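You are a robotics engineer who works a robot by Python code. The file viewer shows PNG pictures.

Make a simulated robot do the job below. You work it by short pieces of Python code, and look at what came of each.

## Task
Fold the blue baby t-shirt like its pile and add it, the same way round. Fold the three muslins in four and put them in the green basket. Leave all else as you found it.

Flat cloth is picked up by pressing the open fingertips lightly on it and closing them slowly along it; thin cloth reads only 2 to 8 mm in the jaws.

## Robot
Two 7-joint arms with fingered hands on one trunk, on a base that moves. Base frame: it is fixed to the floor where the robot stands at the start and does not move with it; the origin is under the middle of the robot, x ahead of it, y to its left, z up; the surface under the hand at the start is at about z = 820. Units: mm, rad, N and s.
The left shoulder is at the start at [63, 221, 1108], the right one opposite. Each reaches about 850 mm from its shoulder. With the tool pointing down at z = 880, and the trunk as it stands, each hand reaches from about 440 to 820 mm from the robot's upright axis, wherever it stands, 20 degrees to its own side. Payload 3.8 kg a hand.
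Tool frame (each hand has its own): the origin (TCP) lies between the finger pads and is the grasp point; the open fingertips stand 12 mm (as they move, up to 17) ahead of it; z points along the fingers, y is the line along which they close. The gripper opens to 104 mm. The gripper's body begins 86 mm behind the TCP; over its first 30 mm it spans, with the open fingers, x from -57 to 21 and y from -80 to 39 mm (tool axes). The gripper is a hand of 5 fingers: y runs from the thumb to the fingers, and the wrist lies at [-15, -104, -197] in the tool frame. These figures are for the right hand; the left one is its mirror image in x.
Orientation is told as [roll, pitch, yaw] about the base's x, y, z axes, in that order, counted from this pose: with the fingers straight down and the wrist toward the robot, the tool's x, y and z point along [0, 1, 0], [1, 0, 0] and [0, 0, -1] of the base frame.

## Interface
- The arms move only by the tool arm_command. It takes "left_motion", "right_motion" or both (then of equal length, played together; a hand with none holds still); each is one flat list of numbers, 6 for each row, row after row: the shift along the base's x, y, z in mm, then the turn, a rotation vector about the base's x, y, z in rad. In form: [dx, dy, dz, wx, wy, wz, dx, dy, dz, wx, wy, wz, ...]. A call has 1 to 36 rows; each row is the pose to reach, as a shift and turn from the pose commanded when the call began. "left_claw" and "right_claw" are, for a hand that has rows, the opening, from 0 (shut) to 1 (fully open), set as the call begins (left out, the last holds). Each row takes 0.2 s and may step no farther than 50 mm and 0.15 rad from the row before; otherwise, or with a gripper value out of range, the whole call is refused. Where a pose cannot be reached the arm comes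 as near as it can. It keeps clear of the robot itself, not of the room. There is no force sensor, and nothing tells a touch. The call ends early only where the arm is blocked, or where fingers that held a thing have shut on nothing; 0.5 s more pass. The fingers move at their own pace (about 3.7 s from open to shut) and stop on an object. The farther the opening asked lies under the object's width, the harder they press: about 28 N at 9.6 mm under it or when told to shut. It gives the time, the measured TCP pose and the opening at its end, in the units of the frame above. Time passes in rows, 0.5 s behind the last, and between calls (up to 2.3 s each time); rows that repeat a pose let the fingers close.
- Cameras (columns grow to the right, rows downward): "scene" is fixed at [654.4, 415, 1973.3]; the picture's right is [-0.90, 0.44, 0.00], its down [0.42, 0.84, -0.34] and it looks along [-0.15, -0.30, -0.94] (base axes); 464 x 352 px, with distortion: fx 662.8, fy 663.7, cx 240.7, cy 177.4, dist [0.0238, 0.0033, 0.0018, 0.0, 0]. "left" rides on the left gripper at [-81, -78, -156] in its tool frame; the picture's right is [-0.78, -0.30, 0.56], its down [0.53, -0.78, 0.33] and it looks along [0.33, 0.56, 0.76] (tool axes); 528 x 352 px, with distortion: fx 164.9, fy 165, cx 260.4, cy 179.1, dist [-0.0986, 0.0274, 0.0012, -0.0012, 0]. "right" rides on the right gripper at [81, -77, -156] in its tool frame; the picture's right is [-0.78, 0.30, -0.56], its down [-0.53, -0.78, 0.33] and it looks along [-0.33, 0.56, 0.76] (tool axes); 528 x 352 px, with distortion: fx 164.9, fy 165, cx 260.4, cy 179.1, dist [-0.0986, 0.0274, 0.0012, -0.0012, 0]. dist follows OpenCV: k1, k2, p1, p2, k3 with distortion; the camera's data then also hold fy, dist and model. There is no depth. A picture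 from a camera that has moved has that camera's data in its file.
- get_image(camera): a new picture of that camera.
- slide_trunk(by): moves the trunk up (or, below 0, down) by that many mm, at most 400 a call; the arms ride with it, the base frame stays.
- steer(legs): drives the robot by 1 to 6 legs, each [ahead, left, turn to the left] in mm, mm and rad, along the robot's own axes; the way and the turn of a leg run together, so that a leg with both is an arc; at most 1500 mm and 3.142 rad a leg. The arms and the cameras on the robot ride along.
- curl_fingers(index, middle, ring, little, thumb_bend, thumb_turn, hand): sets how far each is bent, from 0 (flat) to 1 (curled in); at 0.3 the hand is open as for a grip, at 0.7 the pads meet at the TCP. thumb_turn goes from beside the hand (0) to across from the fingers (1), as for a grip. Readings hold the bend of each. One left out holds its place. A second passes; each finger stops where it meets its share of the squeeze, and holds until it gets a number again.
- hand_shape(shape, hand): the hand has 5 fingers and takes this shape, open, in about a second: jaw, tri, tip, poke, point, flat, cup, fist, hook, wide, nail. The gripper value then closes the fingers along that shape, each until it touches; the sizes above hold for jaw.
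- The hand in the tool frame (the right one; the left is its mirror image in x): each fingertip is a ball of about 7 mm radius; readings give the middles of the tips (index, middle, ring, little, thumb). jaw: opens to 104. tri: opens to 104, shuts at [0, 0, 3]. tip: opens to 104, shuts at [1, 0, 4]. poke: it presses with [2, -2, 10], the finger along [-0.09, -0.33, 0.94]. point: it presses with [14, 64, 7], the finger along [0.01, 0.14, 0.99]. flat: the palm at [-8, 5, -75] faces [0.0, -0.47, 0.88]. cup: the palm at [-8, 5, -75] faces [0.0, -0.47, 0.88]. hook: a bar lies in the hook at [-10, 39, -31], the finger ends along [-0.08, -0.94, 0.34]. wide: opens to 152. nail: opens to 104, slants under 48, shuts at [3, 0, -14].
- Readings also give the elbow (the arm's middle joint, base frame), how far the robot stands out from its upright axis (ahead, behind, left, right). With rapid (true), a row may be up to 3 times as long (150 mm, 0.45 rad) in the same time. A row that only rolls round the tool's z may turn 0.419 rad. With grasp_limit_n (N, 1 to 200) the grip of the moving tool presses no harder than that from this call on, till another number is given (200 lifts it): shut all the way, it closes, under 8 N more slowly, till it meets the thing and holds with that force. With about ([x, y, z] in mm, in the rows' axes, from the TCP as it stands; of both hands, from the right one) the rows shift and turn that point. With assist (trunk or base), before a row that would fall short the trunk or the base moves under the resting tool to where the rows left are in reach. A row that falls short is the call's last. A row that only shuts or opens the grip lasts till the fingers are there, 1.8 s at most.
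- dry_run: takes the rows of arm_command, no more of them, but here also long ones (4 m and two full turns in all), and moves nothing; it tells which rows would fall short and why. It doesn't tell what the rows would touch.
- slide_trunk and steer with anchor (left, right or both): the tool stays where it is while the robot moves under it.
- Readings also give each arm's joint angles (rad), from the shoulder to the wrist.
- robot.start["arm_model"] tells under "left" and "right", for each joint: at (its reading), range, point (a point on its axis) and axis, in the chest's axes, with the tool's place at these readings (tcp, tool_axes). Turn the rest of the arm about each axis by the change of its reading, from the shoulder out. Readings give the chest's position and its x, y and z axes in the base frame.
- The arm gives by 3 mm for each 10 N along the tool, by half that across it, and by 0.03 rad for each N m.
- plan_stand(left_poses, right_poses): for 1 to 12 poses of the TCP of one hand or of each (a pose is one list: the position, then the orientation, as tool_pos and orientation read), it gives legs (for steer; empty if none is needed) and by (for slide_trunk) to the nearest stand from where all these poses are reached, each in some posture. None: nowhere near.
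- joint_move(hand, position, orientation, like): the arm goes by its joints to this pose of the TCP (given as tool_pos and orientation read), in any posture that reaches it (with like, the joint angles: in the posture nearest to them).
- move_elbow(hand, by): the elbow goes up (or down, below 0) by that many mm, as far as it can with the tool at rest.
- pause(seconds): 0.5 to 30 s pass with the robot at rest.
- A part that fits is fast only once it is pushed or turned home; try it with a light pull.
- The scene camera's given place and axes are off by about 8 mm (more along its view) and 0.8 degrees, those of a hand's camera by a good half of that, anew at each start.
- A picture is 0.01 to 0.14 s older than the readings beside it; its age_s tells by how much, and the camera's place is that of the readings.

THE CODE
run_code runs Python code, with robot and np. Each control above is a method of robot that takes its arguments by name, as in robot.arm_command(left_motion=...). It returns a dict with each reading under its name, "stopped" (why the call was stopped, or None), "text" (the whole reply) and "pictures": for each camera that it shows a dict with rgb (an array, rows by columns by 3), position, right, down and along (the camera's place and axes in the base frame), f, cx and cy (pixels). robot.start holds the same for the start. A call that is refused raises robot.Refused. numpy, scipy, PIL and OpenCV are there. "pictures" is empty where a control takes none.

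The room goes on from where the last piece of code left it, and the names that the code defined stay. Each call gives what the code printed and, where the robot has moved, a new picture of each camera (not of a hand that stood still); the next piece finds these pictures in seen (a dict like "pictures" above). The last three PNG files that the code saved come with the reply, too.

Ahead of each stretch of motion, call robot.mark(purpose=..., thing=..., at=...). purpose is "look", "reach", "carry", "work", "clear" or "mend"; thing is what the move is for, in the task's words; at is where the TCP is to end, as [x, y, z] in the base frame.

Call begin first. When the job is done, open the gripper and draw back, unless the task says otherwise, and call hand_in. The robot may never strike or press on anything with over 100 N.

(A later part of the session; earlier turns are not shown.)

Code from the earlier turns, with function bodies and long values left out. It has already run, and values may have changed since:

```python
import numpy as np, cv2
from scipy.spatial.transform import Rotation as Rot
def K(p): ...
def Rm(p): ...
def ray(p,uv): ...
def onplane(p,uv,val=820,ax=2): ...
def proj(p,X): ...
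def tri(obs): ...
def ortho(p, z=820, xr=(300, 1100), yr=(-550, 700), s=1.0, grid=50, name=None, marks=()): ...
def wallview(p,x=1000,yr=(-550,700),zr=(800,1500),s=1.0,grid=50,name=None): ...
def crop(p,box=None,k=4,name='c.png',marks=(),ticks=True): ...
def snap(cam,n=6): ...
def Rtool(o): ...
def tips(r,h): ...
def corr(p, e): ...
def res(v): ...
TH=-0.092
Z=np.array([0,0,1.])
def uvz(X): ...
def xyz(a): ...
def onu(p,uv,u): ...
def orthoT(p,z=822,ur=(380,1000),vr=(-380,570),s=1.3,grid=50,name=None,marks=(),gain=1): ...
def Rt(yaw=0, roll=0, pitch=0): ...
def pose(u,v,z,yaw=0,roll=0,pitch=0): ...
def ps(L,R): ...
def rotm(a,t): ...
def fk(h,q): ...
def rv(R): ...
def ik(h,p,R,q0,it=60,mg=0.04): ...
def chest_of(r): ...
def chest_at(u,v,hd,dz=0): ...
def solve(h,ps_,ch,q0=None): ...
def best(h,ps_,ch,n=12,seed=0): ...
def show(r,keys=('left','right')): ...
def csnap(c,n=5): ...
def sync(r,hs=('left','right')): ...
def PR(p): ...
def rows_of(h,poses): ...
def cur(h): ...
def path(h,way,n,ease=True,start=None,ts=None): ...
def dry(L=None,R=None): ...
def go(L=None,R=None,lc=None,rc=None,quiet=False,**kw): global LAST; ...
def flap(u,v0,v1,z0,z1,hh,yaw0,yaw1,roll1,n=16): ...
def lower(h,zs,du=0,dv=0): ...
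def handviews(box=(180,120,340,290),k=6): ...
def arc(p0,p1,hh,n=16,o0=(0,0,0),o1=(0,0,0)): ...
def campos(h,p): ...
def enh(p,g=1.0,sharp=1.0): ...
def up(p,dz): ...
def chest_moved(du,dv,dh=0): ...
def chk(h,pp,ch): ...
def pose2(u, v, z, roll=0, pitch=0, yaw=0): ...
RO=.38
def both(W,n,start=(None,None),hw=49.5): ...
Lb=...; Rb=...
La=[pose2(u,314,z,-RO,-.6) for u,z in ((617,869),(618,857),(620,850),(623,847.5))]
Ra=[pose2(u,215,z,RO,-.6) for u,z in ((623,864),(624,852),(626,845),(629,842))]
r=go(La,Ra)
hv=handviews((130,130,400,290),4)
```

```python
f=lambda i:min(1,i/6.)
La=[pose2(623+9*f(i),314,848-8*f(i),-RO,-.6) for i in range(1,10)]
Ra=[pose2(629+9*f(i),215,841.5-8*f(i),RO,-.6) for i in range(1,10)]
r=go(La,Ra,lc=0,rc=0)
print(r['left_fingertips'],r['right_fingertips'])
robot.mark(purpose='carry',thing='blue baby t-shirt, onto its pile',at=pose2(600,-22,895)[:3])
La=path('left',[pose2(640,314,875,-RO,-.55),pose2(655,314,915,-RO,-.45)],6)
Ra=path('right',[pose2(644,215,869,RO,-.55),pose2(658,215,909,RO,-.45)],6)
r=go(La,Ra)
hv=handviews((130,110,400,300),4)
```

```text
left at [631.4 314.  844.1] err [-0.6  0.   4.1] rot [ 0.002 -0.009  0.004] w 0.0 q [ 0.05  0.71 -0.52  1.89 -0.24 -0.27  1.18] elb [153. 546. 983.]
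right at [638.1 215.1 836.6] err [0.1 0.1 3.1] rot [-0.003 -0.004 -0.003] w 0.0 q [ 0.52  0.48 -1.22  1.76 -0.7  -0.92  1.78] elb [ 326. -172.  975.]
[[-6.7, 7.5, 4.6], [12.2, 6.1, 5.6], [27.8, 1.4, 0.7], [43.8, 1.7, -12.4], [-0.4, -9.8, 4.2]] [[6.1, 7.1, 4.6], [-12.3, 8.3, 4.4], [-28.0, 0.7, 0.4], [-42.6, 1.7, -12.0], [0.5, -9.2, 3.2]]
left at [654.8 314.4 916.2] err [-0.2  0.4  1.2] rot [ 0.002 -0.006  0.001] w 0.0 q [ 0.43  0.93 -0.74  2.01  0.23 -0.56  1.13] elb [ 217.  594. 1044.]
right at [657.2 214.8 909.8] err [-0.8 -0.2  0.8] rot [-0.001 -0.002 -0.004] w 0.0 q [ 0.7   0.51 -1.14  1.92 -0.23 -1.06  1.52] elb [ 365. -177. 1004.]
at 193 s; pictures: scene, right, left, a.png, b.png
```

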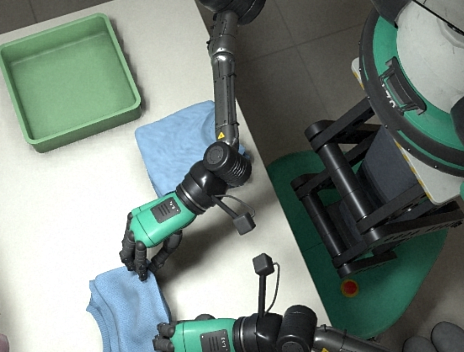

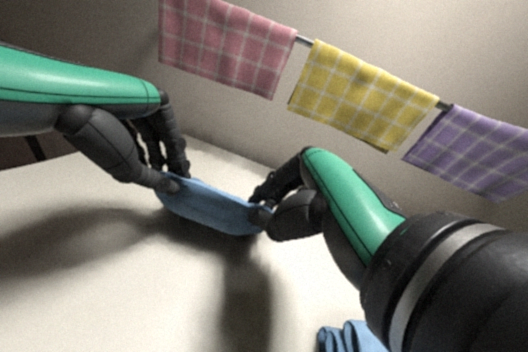

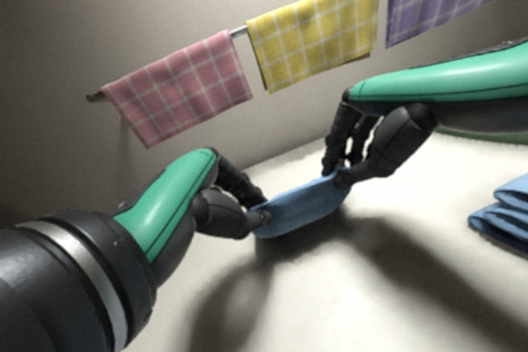

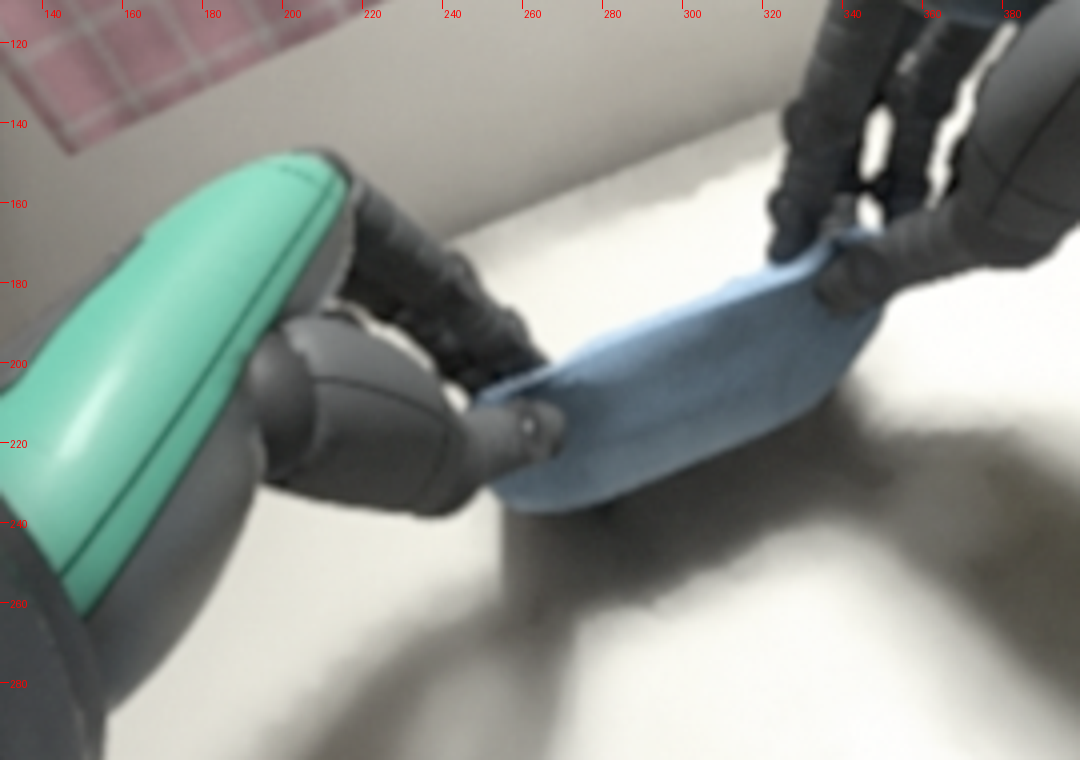

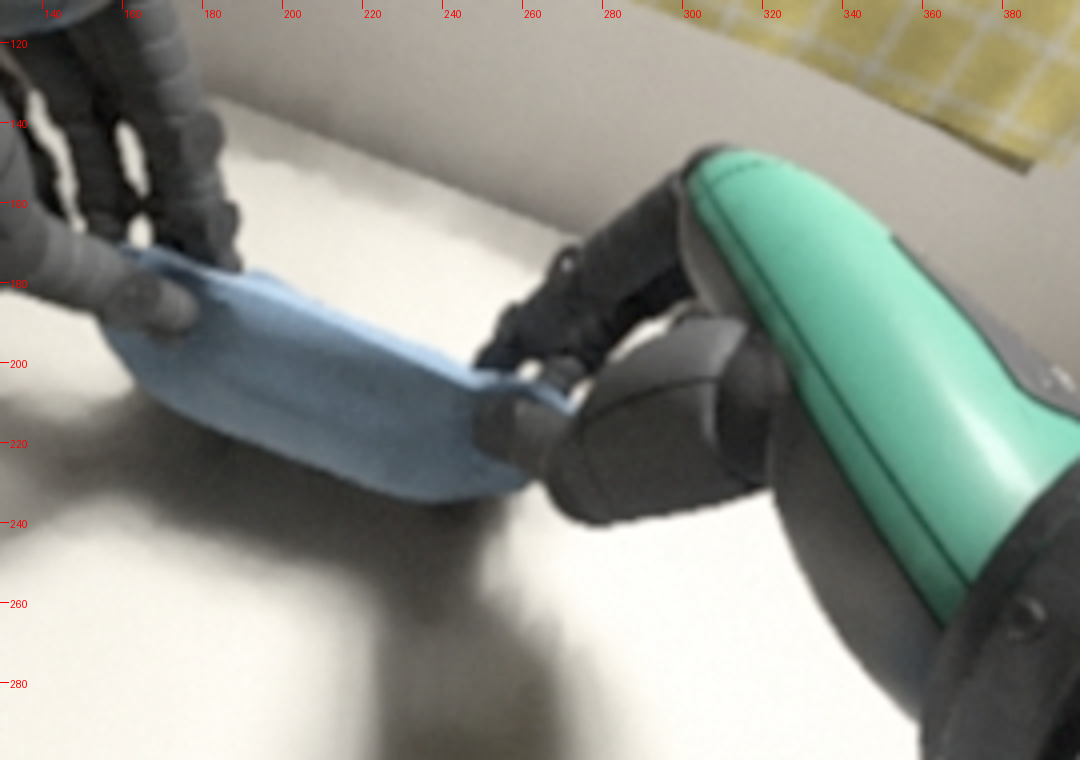

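```python
def both(W,n,start=(None,None),hw=49.5,ts=None,ease=True):
    L=[];R=[]
    for w in W:
        u,v,z,p=w[:4];y=w[4] if len(w)>4 else 0
        L.append(pose2(u-hw*np.sin(y),v+hw*np.cos(y),z+2.5,-RO,p,y));R.append(pose2(u+hw*np.sin(y),v-hw*np.cos(y),z-2.5,RO,p,y))
    return path('left',L,n,start=start[0],ts=ts,ease=ease),path('right',R,n,start=start[1],ts=ts,ease=ease)
Lb,Rb=both([(685,264,985,-.2,.03),(668,240,1062,.1,.03),(530,105,1080,.45,.04),(452,28,1075,.6,.04)],28,ts=[.17,.35,.75,1])
d=dry(Lb,Rb)
if 'every row' in d['text']:
    r=go(Lb,Rb)
    hv={c:csnap(c,8) for c in ('left','right','scene')}
    crop(enh(hv['left'],.8),(180,100,440,340),4,'a.png')
    crop(enh(hv['right'],.8),(90,100,350,340),4,'b.png')
    crop(enh(hv['scene'],.8),(110,40,330,240),5,'c.png')
```

```text
every row is in reach
left fingertips at the last pose, as now bent (base frame): [[459.0, 29.0, 1072.0], [454.0, 45.0, 1069.0], [450.0, 62.0, 1071.0], [456.0, 81.0, 1074.0], [444.0, 34.0, 1083.0]]
right fingertips at the last pose, as now bent (base frame): [[454.0, -55.0, 1068.0], [450.0, -73.0, 1063.0], [442.0, -89.0, 1065.0], [446.0, -107.0, 1069.0], [441.0, -61.0, 1077.0]]
left at [ 449.5   77.5 1078.6] err [-0.5  0.1  1.1] rot [ 0.002 -0.007 -0.002] w 0.0 q [ 1.32  0.31 -1.08  2.04  1.36 -1.75  1.76] elb [ 418.  456. 1136.]
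right at [ 453.2  -21.5 1073.5] err [-0.8  0.   1. ] rot [-0.003 -0.003  0.002] w 0.0 q [ 0.67  1.36 -0.32  2.37  1.76 -1.6   1.2 ] elb [ 276. -351. 1173.]
at 200 s; pictures: scene, right, left, a.png, b.png, c.png
```

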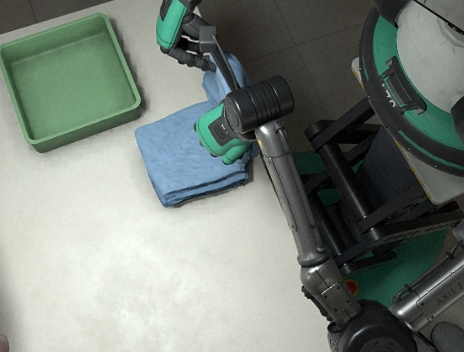

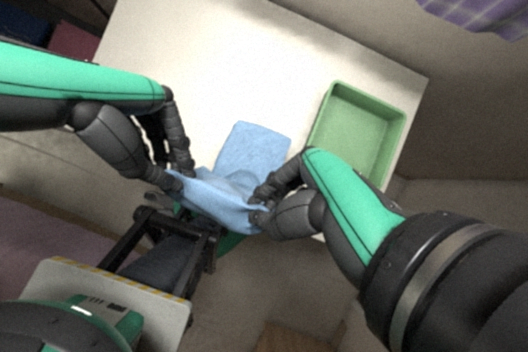

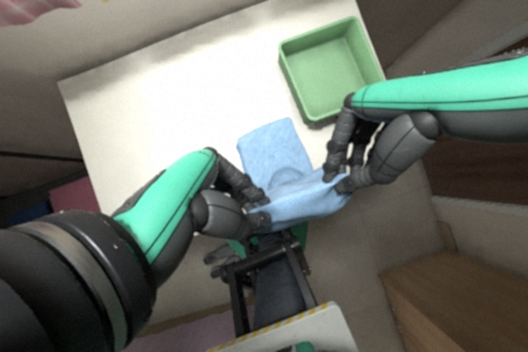

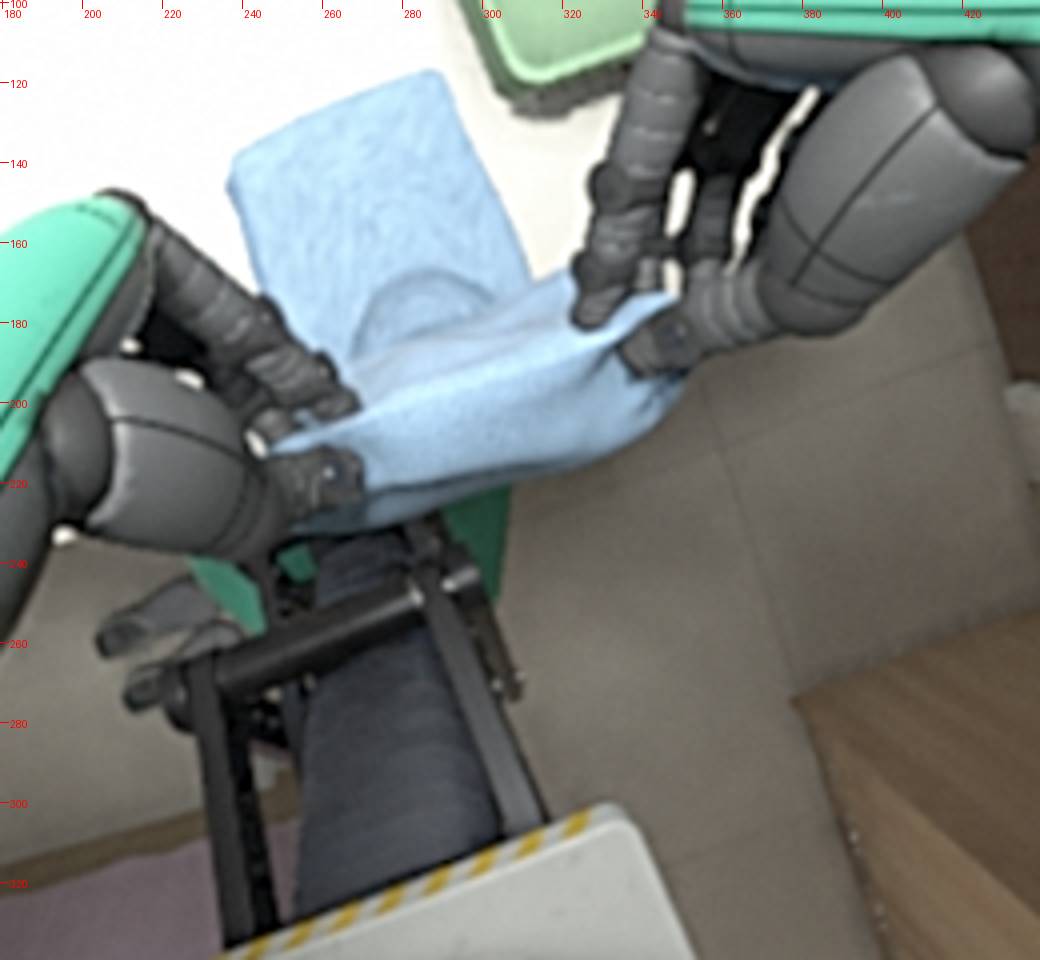

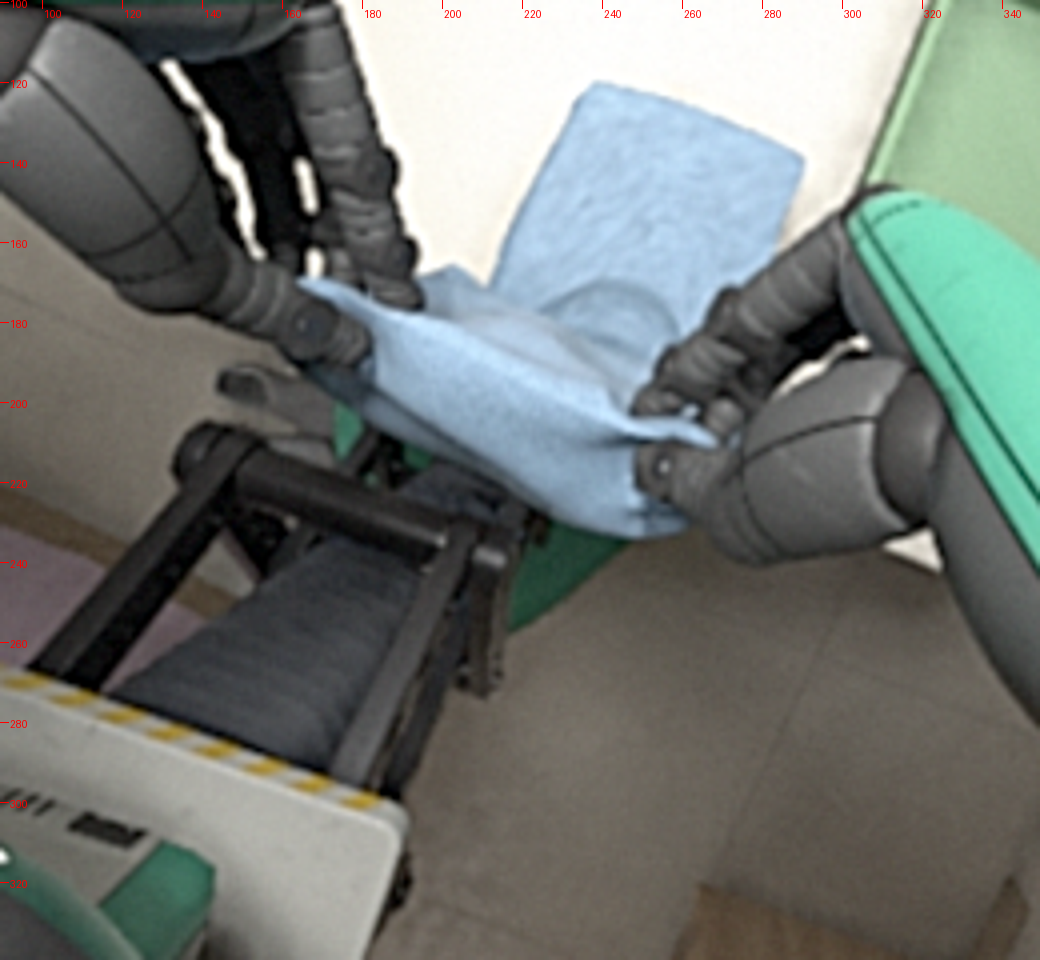

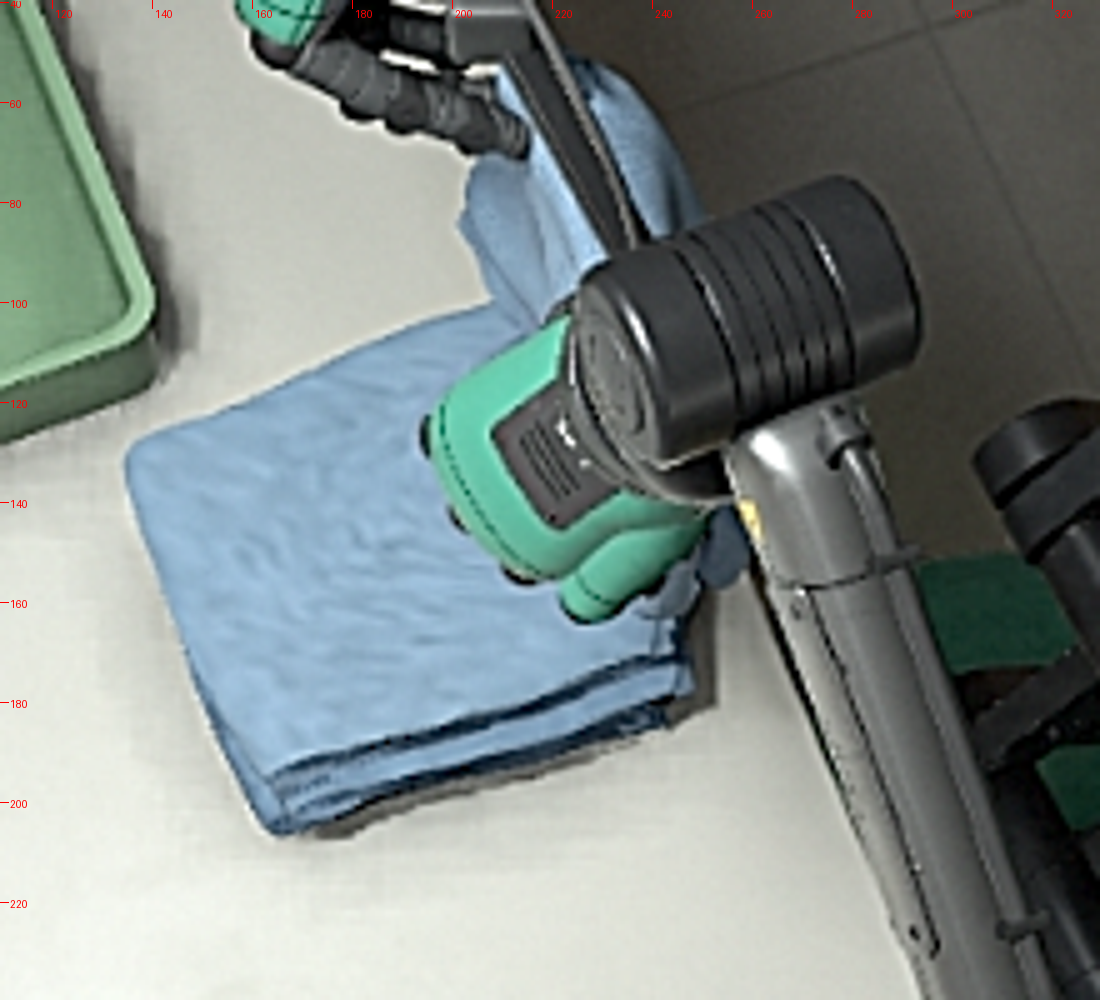

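```python
for n,o in {'hem R':[('left',(322,166)),('scene',(201.5,84))],'hem L':[('right',(201,166)),('scene',(239,162))]}.items():
    X,e=tri([(hv[c],uv) for c,uv in o]); print(n,uvz(X).round(1),np.round(e,1))
crop(enh(hv['left'],1.5,1.5),(250,150,360,245),9,'a.png')
crop(enh(hv['right'],1.5,1.5),(160,150,280,245),9,'b.png')
orthoT(hv['scene'],z=872,ur=(390,650),vr=(-100,200),s=3,grid=20,name='c.png')
```

```text
hem R [465.3 -54.8 940.7] [1.6 1.6]
hem L [459.  102.1 938.6] [2.1 2.1]
at 200 s; pictures: a.png, b.png, c.png
```

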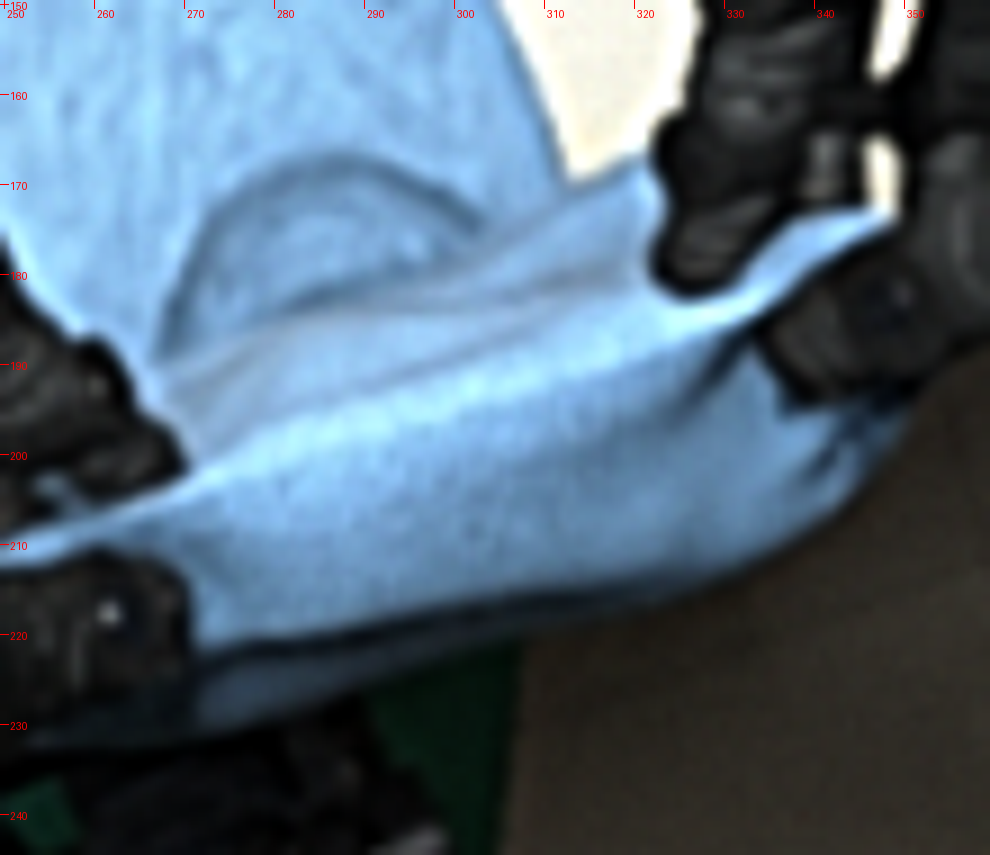

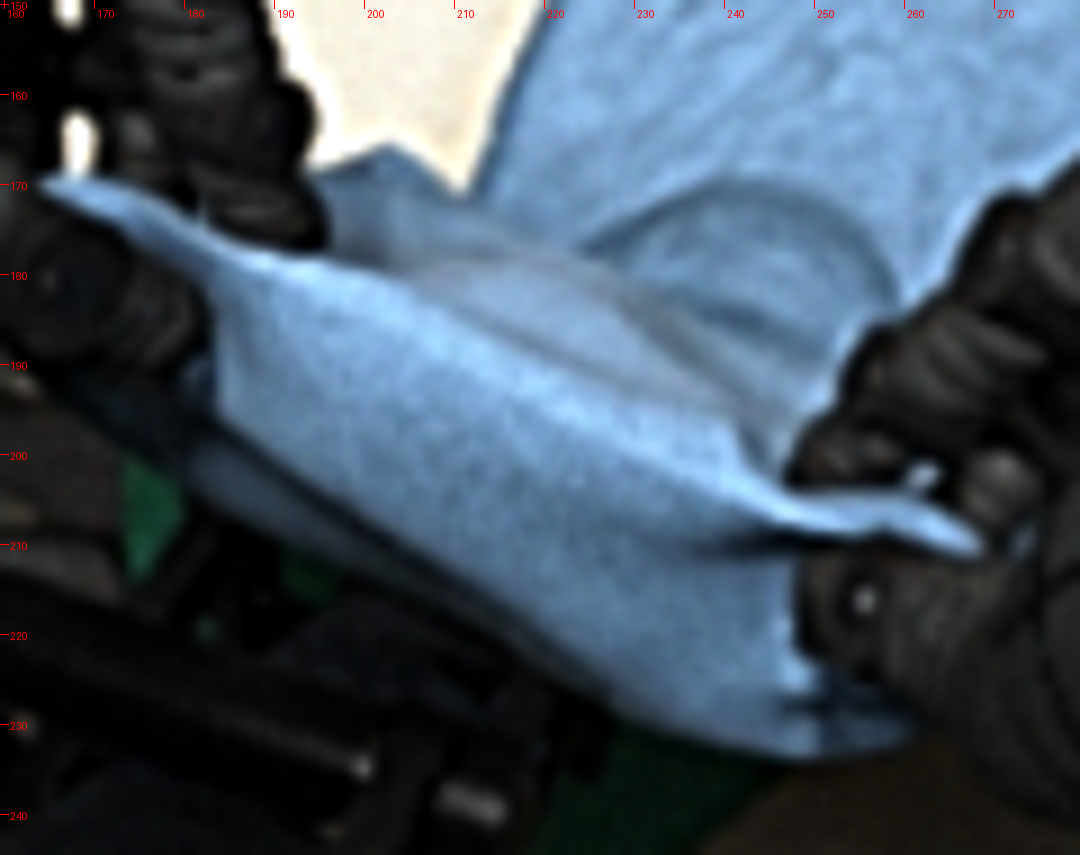

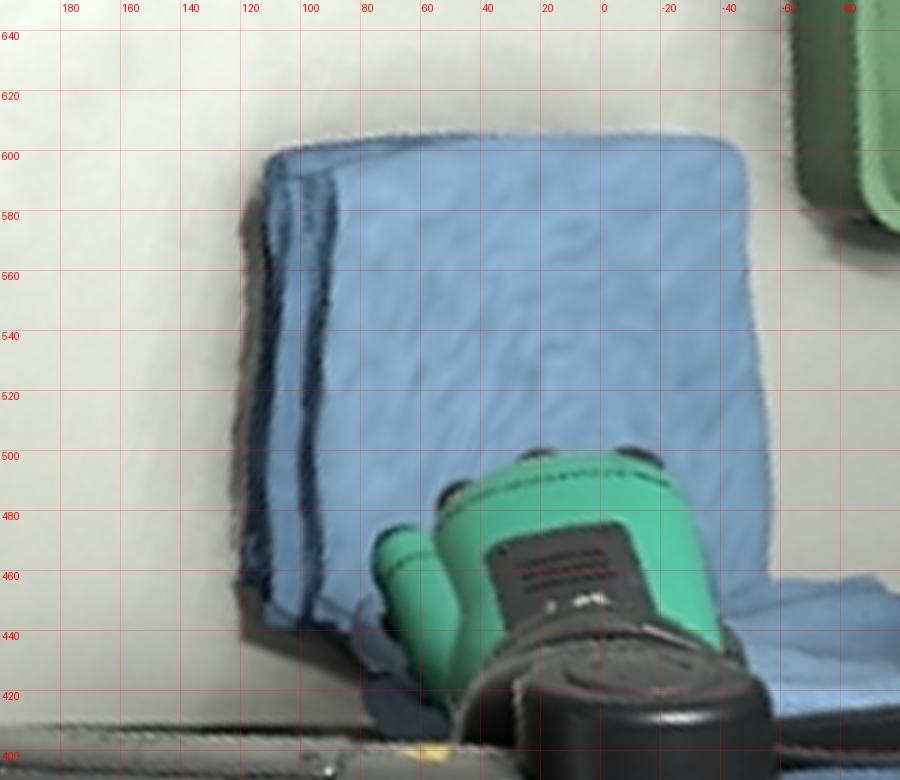

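```python
Lb,Rb=both([(438,28,1032,.7,.04),(446,28,1009,.75,.04),(490,28,998,.8,.04),(545,28,962,.85,.04),(578,28,926,.9,.04)],22)
d=dry(Lb,Rb)
if 'every row' in d['text']:
    r=go(Lb,Rb)
    hv={c:csnap(c,8) for c in ('left','right','scene')}
    crop(enh(hv['left'],1),(200,120,420,320),4.5,'a.png')
    crop(enh(hv['right'],1),(110,120,330,320),4.5,'b.png')
    orthoT(hv['scene'],z=895,ur=(390,650),vr=(-100,200),s=3,grid=20,name='c.png')
```

```text
every row is in reach
left fingertips at the last pose, as now bent (base frame): [[582.0, 15.0, 924.0], [576.0, 34.0, 921.0], [574.0, 50.0, 924.0], [580.0, 69.0, 926.0], [570.0, 23.0, 937.0]]
right fingertips at the last pose, as now bent (base frame): [[577.0, -66.0, 920.0], [572.0, -84.0, 915.0], [566.0, -100.0, 918.0], [570.0, -119.0, 920.0], [567.0, -73.0, 931.0]]
left at [575.5  77.6 929.8] err [-0.5  0.1  1.3] rot [ 0.004 -0.012  0.001] w 0.0 q [ 1.18  0.13 -1.17  1.23  1.36 -1.58  1.21] elb [ 415.  402. 1096.]
right at [579.1 -21.7 924.4] err [-0.8 -0.2  0.9] rot [-0.006 -0.005  0.004] w 0.0 q [ 0.83  0.82 -0.72  1.58  1.41 -1.76  0.87] elb [ 368. -259. 1075.]
at 206 s; pictures: scene, right, left, a.png, b.png, c.png
```

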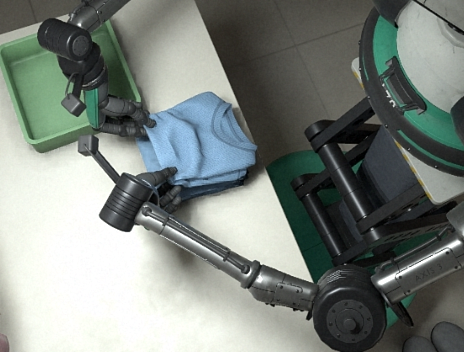

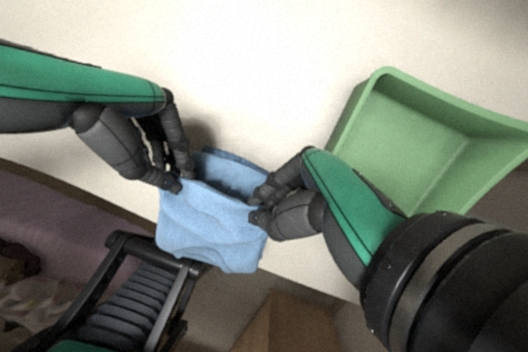

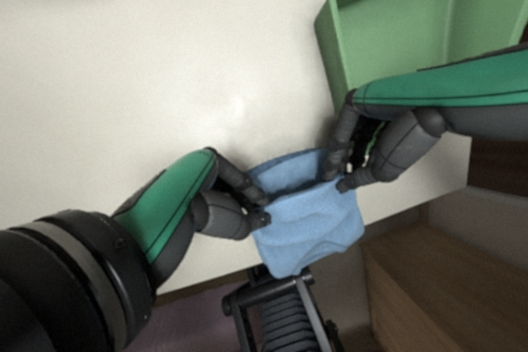

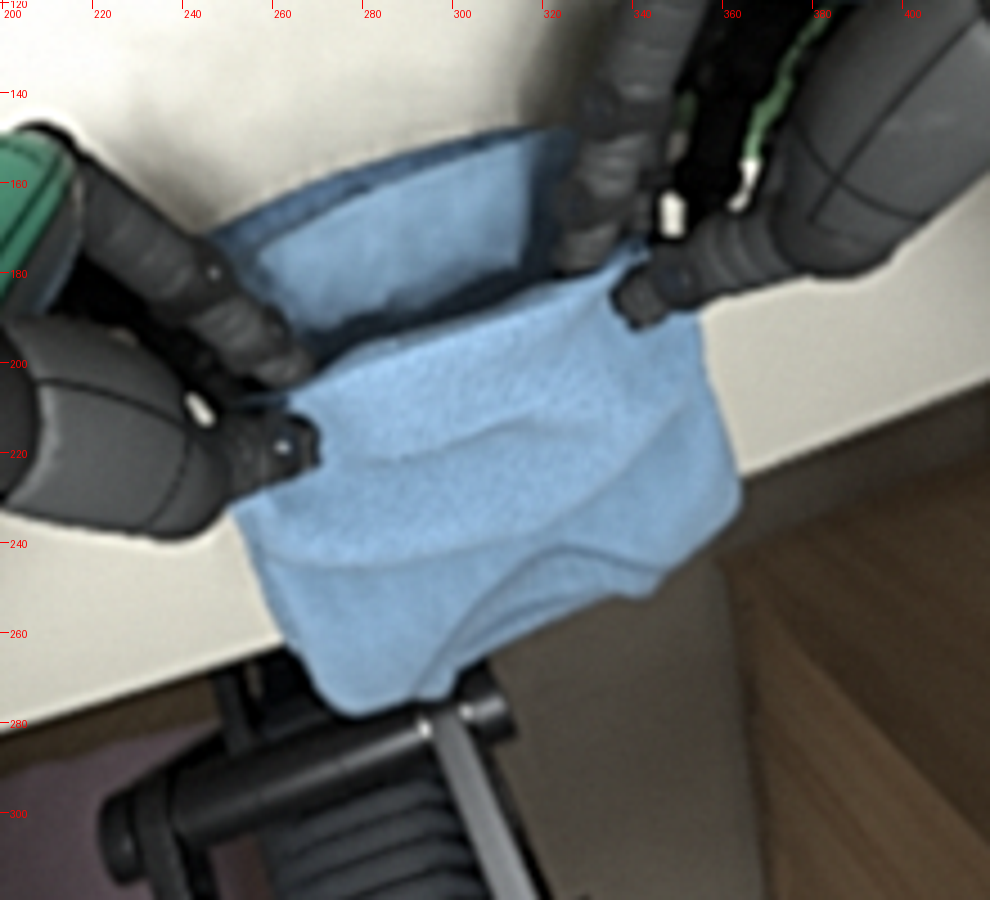

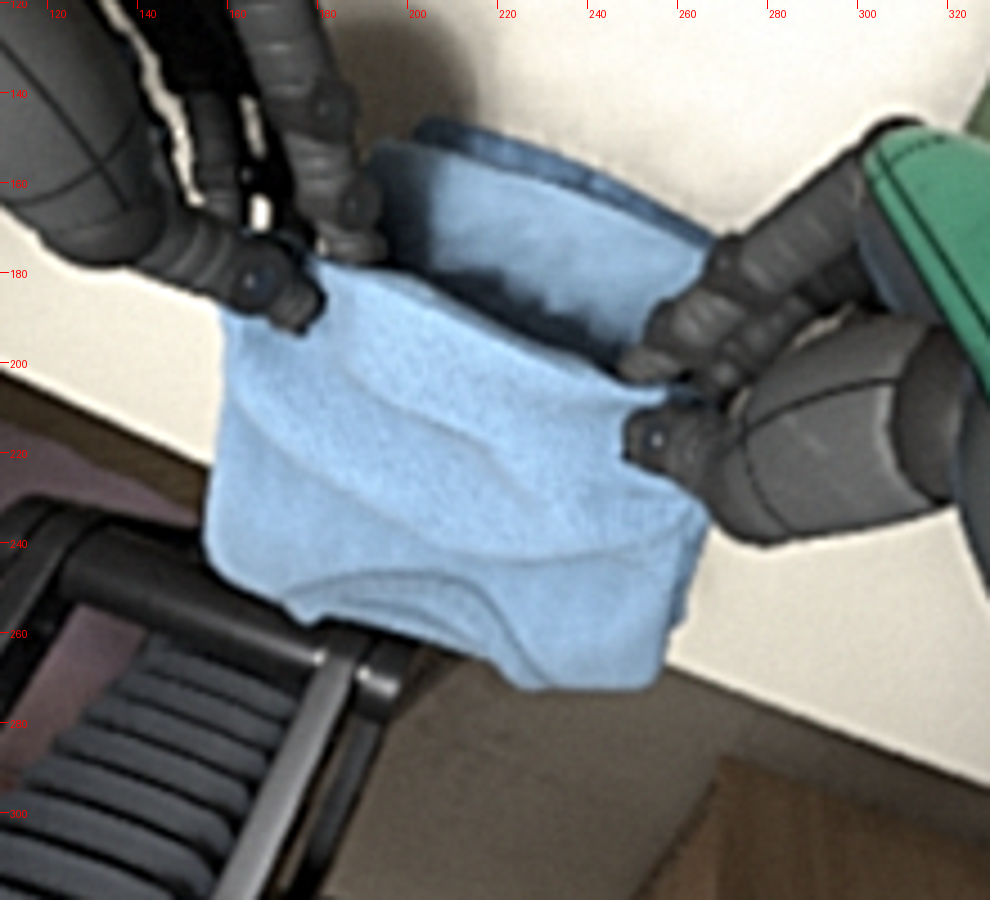

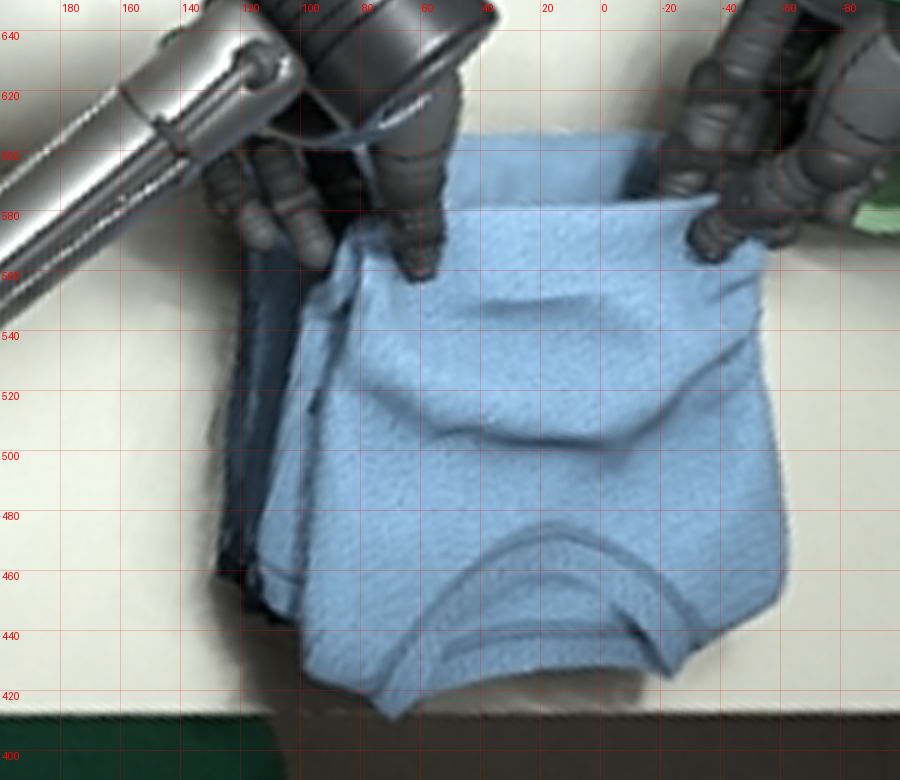

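```python
Lb,Rb=both([(601,29,905,.95,-.03)],7)
d=dry(Lb,Rb)
if 'every row' in d['text']:
    r=go(Lb,Rb)
    hv={c:csnap(c,8) for c in ('left','right','scene')}
    crop(enh(hv['left'],1),(200,120,420,320),4.5,'a.png')
    crop(enh(hv['right'],1),(110,120,330,320),4.5,'b.png')
    orthoT(hv['scene'],z=895,ur=(390,650),vr=(-100,200),s=3,grid=20,name='c.png')
```

```text
every row is in reach
left fingertips at the last pose, as now bent (base frame): [[608.0, 14.0, 903.0], [603.0, 33.0, 901.0], [602.0, 49.0, 903.0], [609.0, 68.0, 905.0], [597.0, 22.0, 916.0]]
right fingertips at the last pose, as now bent (base frame): [[597.0, -67.0, 898.0], [590.0, -85.0, 894.0], [583.0, -100.0, 898.0], [586.0, -119.0, 899.0], [587.0, -73.0, 910.0]]
left at [601.5  78.8 908.5] err [-1.   0.3  1. ] rot [ 0.004 -0.005  0.001] w 0.0 q [ 1.23 -0.01 -1.17  0.88  1.39 -1.6   0.97] elb [ 423.  359. 1108.]
right at [599.1 -21.1 903.5] err [-0.4 -0.6  1. ] rot [ 0.001 -0.002  0.001] w 0.0 q [ 0.85  0.75 -0.74  1.43  1.39 -1.75  0.86] elb [ 379. -243. 1069.]
at 208 s; pictures: scene, right, left, a.png, b.png, c.png
```

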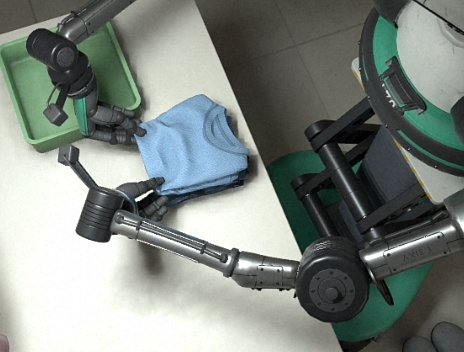

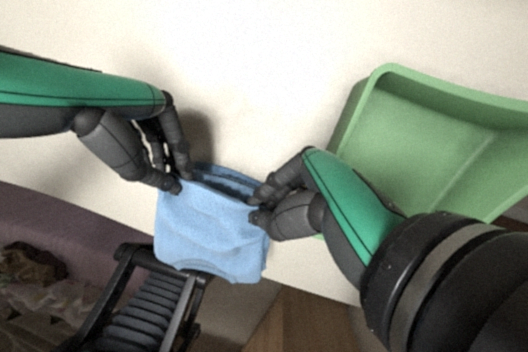

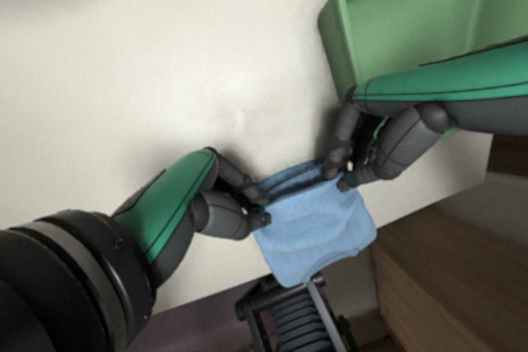

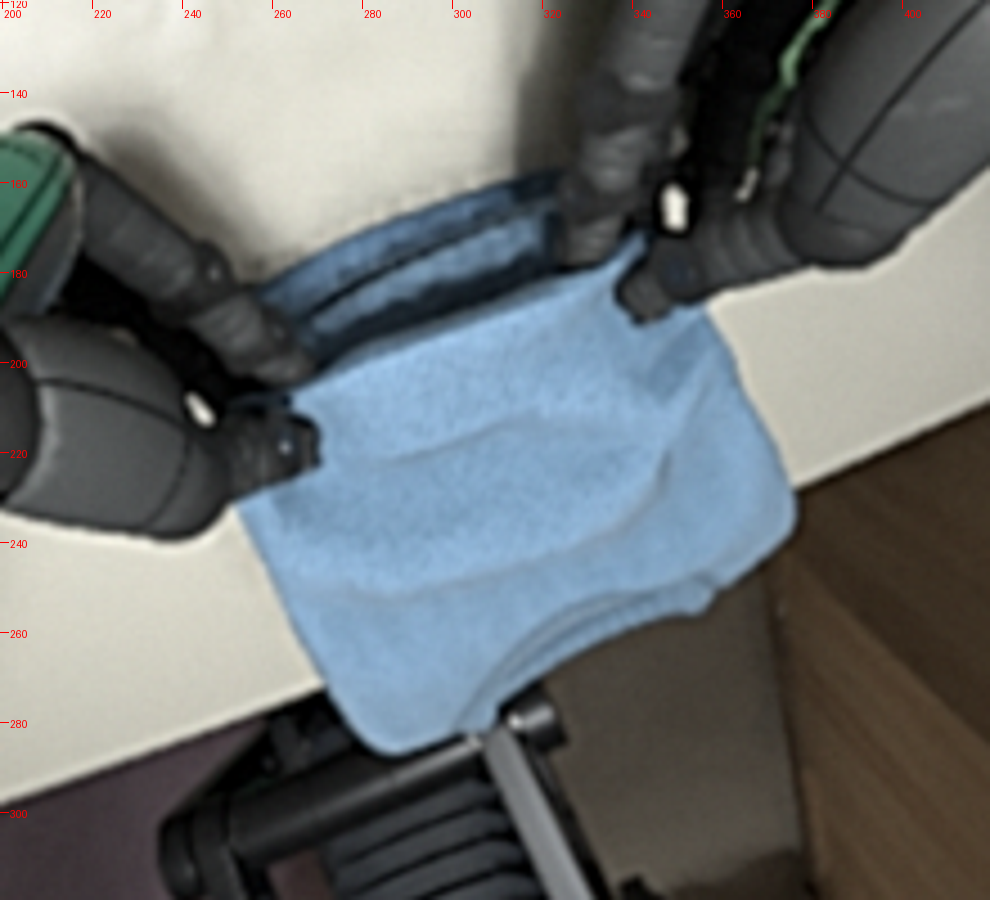

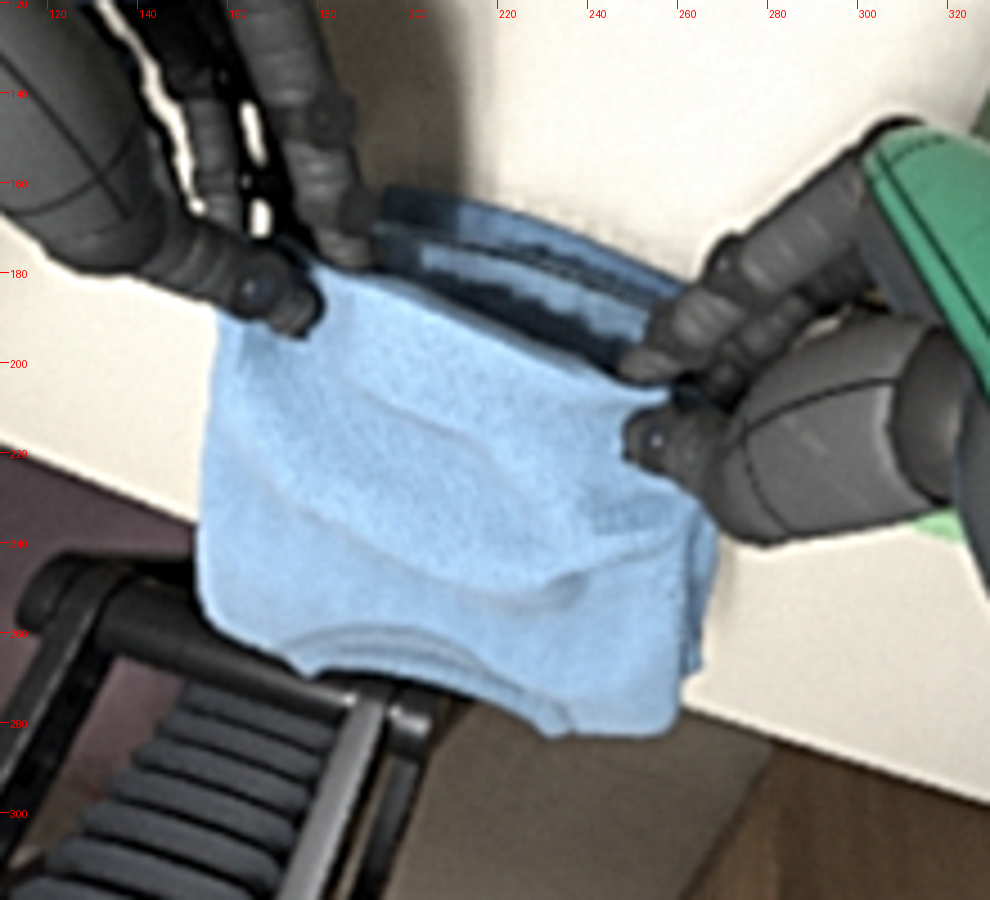

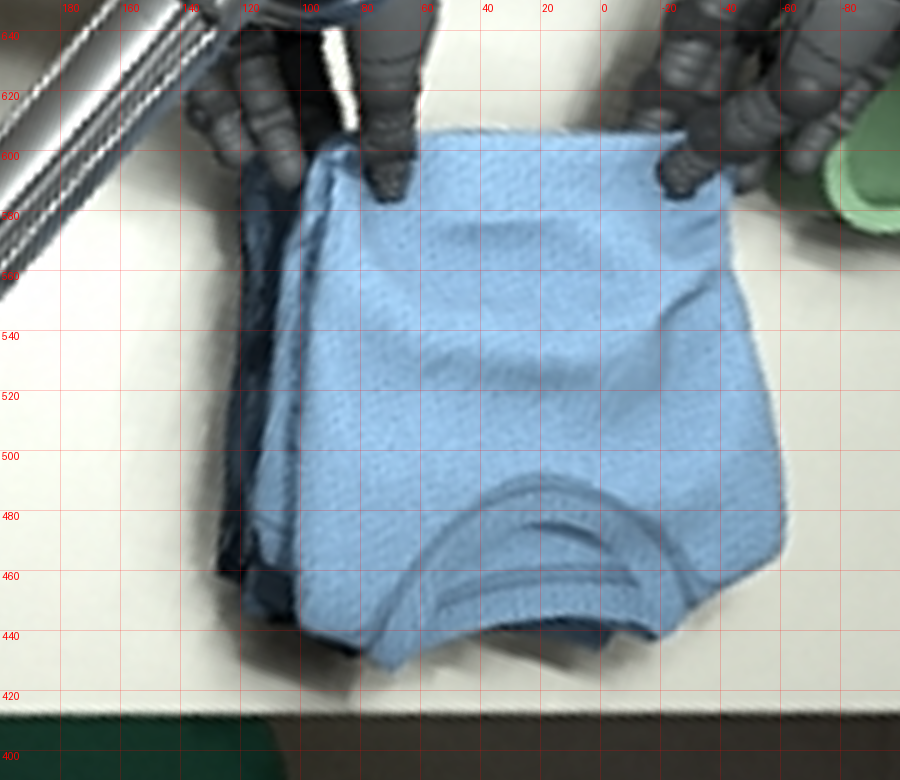

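```python
robot.mark(purpose='clear',thing='blue baby t-shirt on its pile',at=pose2(650,-40,1010)[:3])
W=[(601,905,.95),(601,905,.95),(601,905,.95),(604,905,.93),(611,905,.88),(620,906,.82),(629,911,.74),(637,922,.64)]
L1=[pose2(u+1.5,78.5,z+2.5,-RO,p,-.03) for u,z,p in W];R1=[pose2(u-1.5,-20.5,z-2.5,RO,p,-.03) for u,z,p in W]
L2=path('left',[pose2(650,110,965,-.33,.35),pose2(660,200,1040,-.15,-.1)],11,start=L1[-1])
R2=path('right',[pose2(648,-22,960,.33,.35),pose2(660,-25,1035,.15,-.1)],11,start=R1[-1])
d=dry(L1+L2,R1+R2)
if 'every row' in d['text']:
    r=go(L1+L2,R1+R2,lc=.25,rc=.25)
    hv={c:csnap(c,10) for c in ('left','right','scene')}
    crop(enh(hv['left'],1),(330,130,528,340),4.5,'a.png')
    crop(enh(hv['right'],1),(70,200,300,352),4.5,'b.png')
    orthoT(hv['scene'],z=897,ur=(390,650),vr=(-100,200),s=3,grid=20,name='c.png')
```

```text
every row is in reach
left fingertips at the last pose, as now bent (base frame): [[681.0, 130.0, 1039.0], [681.0, 149.0, 1035.0], [678.0, 165.0, 1038.0], [680.0, 183.0, 1047.0], [664.0, 138.0, 1037.0]]
right fingertips at the last pose, as now bent (base frame): [[660.0, -78.0, 1033.0], [660.0, -97.0, 1031.0], [652.0, -113.0, 1032.0], [652.0, -130.0, 1042.0], [645.0, -84.0, 1032.0]]
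left at [ 658.9  200.3 1041.9] err [-1.1  0.3  1.9] rot [ 0.002 -0.     0.   ] w 27.3 q [ 1.38  0.6  -1.26  1.92  0.78 -1.37  1.22] elb [ 386.  530. 1157.]
right at [ 659.2  -24.7 1036. ] err [-0.8  0.3  1. ] rot [-0.    -0.003  0.001] w 26.4 q [ 0.8   1.05 -0.61  2.16  0.81 -1.36  0.96] elb [ 334. -308. 1111.]
at 213 s; pictures: scene, right, left, a.png, b.png, c.png
```

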